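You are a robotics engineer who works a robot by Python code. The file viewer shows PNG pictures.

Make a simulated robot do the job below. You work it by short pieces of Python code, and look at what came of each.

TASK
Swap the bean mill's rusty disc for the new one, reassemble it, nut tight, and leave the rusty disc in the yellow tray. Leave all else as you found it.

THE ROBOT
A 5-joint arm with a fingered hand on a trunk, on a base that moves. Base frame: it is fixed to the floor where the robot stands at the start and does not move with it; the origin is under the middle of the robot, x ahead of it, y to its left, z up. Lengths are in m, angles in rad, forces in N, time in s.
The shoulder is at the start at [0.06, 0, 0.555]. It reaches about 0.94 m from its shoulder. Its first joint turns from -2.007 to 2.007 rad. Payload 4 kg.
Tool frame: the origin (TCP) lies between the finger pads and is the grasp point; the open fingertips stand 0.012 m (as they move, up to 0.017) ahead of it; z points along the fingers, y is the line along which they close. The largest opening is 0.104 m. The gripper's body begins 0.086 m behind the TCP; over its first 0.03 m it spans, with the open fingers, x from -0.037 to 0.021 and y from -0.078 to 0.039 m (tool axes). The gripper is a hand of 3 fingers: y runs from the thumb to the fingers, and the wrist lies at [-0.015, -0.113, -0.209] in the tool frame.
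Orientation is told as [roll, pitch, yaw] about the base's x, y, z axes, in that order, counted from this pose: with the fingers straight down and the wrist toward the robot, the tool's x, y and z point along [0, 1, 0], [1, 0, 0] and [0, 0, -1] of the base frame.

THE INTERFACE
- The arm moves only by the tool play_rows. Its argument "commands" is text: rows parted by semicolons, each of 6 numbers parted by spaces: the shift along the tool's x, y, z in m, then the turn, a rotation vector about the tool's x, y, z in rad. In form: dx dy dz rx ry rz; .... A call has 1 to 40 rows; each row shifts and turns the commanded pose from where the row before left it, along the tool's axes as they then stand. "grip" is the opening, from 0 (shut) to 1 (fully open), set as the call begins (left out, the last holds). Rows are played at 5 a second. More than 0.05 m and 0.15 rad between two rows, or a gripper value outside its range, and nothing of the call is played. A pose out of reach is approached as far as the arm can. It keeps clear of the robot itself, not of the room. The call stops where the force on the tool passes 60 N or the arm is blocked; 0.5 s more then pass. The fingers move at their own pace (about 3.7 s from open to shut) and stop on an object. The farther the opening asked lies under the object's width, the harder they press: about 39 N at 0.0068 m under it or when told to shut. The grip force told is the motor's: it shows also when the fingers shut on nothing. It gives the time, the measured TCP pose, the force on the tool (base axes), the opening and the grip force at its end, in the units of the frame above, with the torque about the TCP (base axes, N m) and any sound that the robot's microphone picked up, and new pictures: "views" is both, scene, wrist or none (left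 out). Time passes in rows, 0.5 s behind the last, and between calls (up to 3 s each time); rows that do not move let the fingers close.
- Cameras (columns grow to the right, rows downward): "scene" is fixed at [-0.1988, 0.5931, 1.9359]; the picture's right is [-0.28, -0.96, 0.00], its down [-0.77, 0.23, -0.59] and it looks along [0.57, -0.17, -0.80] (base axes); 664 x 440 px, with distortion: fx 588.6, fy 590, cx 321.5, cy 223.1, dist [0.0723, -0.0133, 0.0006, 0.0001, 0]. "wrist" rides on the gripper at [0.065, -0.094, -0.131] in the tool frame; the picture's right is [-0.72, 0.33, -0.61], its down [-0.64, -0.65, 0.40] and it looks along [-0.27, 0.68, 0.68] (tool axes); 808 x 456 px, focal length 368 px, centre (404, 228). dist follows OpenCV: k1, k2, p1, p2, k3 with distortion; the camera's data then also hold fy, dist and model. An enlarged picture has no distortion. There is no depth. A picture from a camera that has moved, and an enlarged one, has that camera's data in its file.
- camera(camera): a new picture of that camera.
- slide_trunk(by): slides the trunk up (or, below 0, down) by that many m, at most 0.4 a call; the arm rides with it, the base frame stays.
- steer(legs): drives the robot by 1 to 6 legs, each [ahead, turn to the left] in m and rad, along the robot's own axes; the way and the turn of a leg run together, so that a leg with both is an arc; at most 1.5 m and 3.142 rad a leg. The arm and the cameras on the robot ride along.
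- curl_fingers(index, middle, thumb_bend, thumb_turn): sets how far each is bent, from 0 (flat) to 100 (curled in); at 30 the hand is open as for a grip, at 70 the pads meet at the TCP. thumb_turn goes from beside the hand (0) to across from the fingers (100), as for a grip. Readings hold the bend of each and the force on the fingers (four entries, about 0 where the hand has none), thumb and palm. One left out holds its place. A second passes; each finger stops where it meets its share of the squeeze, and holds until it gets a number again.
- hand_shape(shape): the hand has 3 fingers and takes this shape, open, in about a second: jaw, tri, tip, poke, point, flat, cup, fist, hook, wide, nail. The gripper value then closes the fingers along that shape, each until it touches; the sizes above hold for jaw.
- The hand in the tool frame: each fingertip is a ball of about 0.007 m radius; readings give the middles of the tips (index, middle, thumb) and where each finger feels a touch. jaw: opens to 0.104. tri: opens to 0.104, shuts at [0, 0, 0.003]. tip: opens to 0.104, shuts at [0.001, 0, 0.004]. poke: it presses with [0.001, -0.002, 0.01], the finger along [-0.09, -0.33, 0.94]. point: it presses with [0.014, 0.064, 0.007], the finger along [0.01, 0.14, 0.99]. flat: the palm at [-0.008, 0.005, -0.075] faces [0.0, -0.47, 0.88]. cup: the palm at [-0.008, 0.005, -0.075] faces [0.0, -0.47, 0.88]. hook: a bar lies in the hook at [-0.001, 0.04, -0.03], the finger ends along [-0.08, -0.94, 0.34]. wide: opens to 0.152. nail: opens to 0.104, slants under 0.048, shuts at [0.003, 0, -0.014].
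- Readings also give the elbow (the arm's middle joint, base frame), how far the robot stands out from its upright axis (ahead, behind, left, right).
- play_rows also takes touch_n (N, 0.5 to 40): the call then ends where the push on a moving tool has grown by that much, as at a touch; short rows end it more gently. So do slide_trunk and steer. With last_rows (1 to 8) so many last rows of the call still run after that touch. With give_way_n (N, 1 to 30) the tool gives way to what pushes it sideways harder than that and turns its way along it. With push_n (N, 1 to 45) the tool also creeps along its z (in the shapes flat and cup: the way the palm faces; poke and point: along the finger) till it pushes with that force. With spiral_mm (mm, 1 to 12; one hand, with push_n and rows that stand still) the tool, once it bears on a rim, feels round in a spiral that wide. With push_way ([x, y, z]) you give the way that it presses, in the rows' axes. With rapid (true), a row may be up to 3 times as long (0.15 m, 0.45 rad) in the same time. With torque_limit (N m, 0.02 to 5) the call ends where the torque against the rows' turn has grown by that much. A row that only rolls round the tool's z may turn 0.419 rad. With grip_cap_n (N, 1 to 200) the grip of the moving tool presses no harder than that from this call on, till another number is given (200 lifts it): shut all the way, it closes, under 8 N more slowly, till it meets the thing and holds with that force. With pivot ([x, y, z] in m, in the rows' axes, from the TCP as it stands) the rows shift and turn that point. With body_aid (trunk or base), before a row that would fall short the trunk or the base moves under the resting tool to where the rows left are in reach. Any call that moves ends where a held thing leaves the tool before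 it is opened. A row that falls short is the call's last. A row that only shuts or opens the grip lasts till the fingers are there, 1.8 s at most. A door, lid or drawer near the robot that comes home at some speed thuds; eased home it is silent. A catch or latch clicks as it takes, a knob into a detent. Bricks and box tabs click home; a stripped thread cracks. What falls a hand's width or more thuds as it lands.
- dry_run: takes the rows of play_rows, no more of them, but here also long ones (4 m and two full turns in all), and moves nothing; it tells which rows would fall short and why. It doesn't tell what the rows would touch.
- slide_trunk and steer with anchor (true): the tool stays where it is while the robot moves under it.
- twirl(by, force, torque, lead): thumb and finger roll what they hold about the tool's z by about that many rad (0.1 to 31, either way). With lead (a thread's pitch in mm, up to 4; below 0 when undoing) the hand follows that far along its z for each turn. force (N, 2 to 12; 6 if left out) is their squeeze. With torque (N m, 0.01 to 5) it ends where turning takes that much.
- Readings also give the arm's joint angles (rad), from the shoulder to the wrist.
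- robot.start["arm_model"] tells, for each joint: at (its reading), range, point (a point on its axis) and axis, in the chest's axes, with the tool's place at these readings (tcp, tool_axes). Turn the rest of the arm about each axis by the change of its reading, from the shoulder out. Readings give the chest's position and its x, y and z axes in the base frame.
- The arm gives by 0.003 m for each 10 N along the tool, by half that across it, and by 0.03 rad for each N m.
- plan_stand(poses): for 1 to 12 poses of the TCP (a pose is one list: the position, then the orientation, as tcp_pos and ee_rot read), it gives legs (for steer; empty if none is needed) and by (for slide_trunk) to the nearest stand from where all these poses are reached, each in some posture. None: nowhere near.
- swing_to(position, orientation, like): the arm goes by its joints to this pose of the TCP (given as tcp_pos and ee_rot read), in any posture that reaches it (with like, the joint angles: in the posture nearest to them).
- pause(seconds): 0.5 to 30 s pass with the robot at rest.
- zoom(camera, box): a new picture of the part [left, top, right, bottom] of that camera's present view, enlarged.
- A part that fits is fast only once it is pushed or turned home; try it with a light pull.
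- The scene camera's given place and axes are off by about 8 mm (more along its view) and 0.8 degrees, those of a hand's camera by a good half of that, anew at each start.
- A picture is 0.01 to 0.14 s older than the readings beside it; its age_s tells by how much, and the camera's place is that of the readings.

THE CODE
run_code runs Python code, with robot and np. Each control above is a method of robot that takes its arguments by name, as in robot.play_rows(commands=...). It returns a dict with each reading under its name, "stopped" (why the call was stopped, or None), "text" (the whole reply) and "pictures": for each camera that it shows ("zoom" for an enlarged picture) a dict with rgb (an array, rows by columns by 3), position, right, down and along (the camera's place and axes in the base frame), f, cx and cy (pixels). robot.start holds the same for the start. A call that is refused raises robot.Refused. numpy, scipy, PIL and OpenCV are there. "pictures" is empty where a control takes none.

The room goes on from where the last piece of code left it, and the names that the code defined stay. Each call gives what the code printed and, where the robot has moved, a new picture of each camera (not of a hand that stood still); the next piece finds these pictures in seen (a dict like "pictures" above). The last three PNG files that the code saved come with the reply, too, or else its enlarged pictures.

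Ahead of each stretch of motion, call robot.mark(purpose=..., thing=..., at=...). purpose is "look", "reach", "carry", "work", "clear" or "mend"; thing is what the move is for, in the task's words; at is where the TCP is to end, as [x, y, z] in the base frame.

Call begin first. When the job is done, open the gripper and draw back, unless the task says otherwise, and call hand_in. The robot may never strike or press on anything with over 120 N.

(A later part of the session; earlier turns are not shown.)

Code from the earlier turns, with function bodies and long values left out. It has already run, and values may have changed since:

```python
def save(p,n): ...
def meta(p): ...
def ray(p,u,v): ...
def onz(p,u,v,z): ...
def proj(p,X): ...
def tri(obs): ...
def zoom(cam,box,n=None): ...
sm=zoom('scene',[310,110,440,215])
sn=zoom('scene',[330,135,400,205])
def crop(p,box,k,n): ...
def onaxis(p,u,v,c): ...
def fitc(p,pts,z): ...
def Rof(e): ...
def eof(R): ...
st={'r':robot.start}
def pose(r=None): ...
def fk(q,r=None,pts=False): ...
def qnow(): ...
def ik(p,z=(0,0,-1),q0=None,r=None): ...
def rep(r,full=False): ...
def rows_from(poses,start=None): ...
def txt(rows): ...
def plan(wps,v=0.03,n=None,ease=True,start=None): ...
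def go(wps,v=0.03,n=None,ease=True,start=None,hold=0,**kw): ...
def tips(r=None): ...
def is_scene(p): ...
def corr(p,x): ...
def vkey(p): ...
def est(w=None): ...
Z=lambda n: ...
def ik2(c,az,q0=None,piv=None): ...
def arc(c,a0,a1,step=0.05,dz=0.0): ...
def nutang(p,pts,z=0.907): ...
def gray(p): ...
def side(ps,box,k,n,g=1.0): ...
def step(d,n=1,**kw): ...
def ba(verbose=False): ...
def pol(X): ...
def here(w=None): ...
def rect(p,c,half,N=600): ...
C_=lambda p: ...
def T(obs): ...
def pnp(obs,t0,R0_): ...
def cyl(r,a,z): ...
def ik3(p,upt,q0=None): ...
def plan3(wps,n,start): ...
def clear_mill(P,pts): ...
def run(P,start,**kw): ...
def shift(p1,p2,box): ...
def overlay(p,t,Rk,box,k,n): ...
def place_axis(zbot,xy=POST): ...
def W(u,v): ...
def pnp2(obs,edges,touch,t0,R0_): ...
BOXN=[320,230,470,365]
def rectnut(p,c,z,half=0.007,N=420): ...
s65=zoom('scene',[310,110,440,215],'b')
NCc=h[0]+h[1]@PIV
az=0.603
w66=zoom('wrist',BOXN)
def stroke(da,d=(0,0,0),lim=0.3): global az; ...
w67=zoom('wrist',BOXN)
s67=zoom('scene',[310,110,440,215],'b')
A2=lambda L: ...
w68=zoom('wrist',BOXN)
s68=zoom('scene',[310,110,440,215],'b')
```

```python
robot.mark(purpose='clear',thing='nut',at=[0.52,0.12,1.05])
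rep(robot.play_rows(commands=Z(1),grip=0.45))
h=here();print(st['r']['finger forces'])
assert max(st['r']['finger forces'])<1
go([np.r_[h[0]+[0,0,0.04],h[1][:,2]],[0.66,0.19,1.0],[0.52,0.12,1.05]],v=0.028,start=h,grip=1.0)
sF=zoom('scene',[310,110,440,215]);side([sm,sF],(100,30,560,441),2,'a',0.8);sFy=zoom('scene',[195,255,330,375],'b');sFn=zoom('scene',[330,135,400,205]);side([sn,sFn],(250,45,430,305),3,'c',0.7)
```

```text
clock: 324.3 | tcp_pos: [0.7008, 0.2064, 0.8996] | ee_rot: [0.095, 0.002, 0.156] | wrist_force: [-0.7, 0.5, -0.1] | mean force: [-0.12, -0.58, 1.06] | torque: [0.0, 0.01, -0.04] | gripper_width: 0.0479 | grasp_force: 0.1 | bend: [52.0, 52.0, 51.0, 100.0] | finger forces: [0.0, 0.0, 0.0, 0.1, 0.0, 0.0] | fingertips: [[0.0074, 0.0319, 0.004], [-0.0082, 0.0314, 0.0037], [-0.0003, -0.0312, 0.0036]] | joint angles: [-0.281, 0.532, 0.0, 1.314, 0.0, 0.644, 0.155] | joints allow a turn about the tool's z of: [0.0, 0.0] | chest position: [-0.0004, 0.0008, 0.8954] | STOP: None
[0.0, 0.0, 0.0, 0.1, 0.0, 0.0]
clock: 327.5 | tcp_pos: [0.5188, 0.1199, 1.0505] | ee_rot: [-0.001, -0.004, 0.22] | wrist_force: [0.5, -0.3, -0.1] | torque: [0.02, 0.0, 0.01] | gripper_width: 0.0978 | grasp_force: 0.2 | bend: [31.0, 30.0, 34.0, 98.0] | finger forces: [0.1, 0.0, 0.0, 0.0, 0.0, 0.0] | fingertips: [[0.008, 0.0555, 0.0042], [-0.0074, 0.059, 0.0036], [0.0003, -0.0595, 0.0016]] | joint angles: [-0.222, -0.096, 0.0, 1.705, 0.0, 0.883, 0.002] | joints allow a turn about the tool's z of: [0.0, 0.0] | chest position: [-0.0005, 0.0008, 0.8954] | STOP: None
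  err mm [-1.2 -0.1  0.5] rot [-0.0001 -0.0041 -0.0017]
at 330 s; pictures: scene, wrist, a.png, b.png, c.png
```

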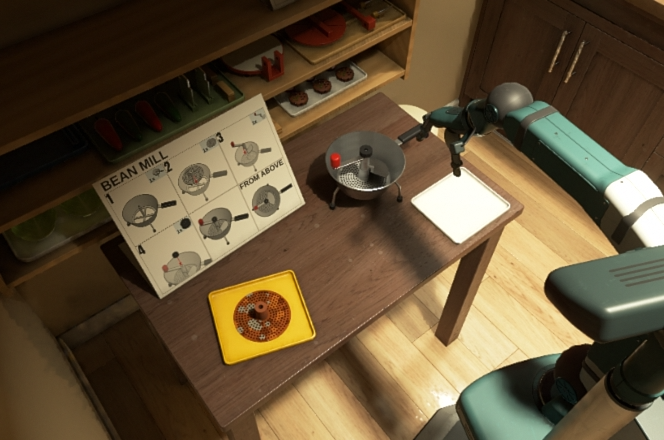

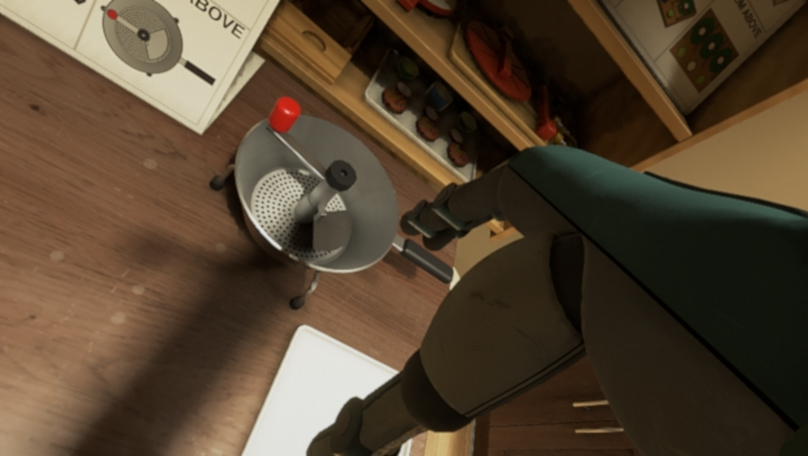

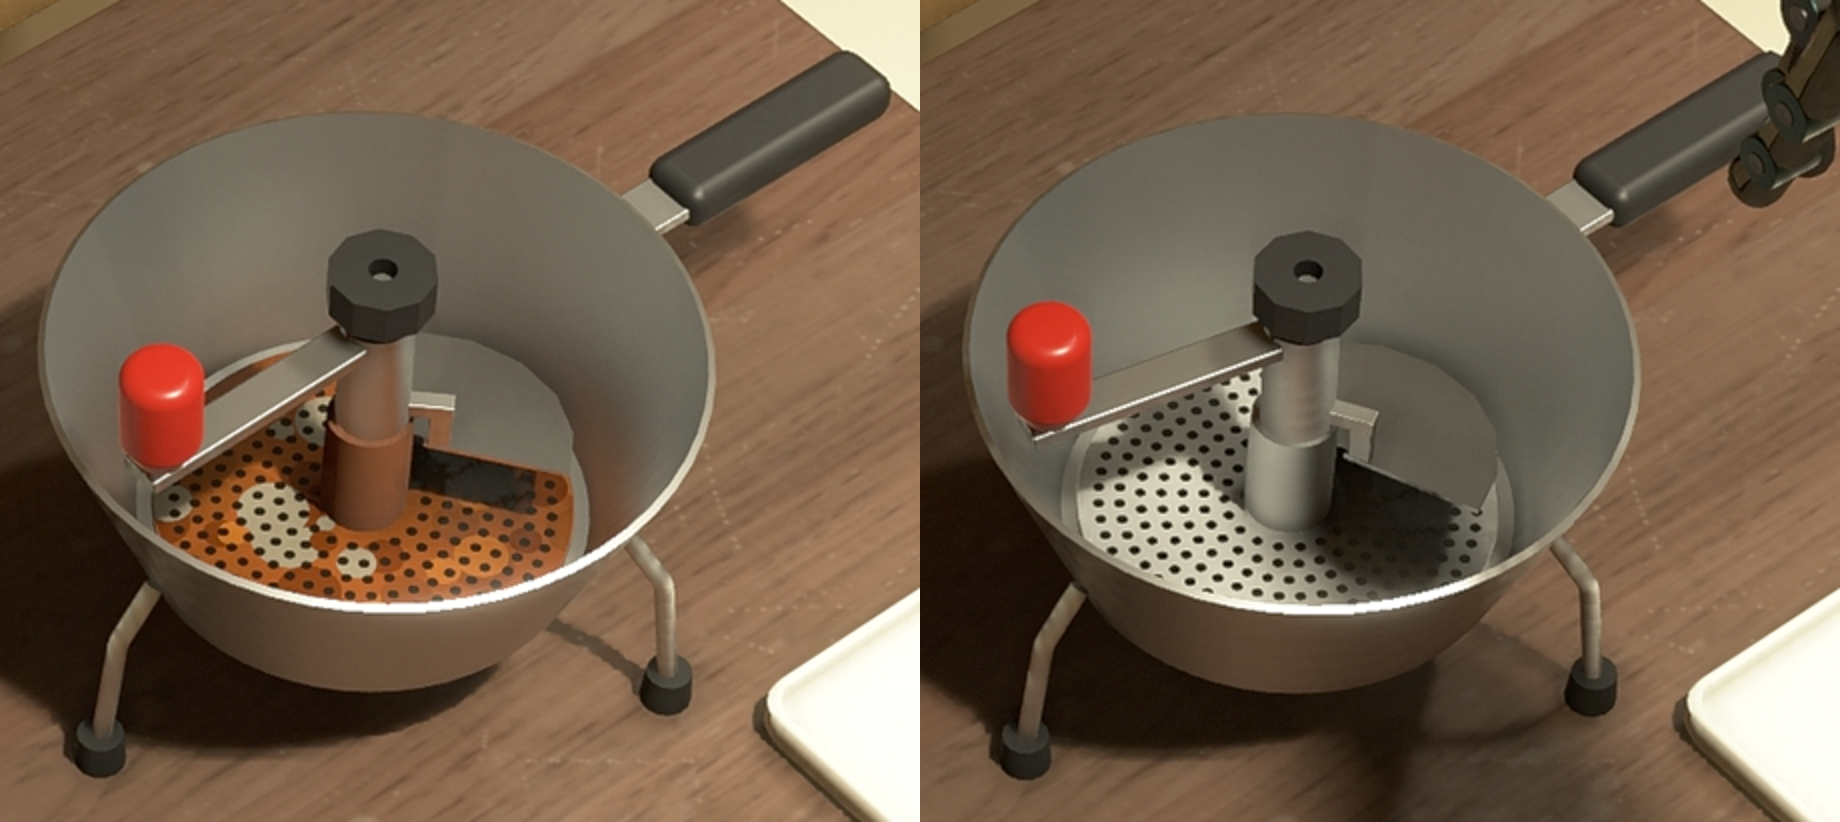

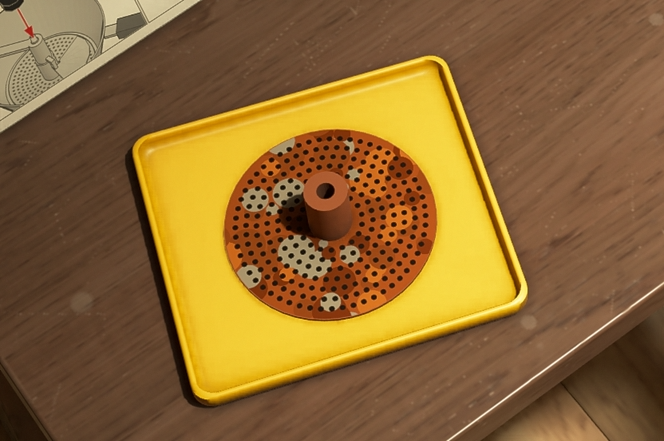

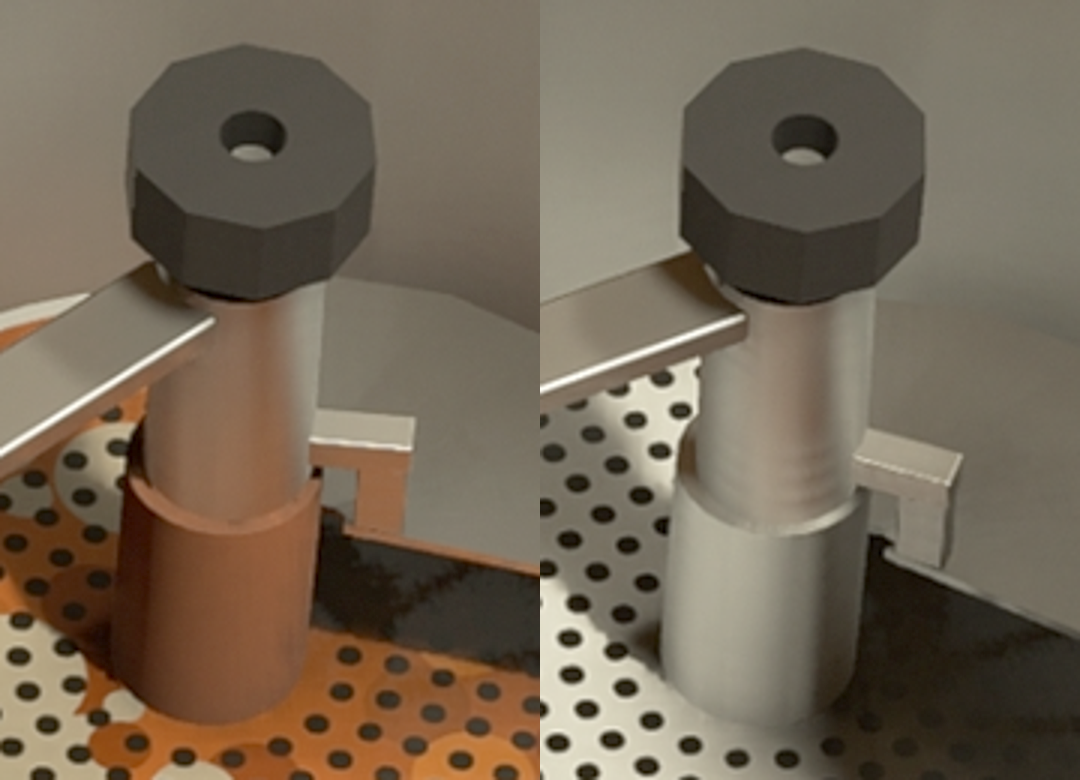

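Request:
hand_in()

```text
Handed in.
```

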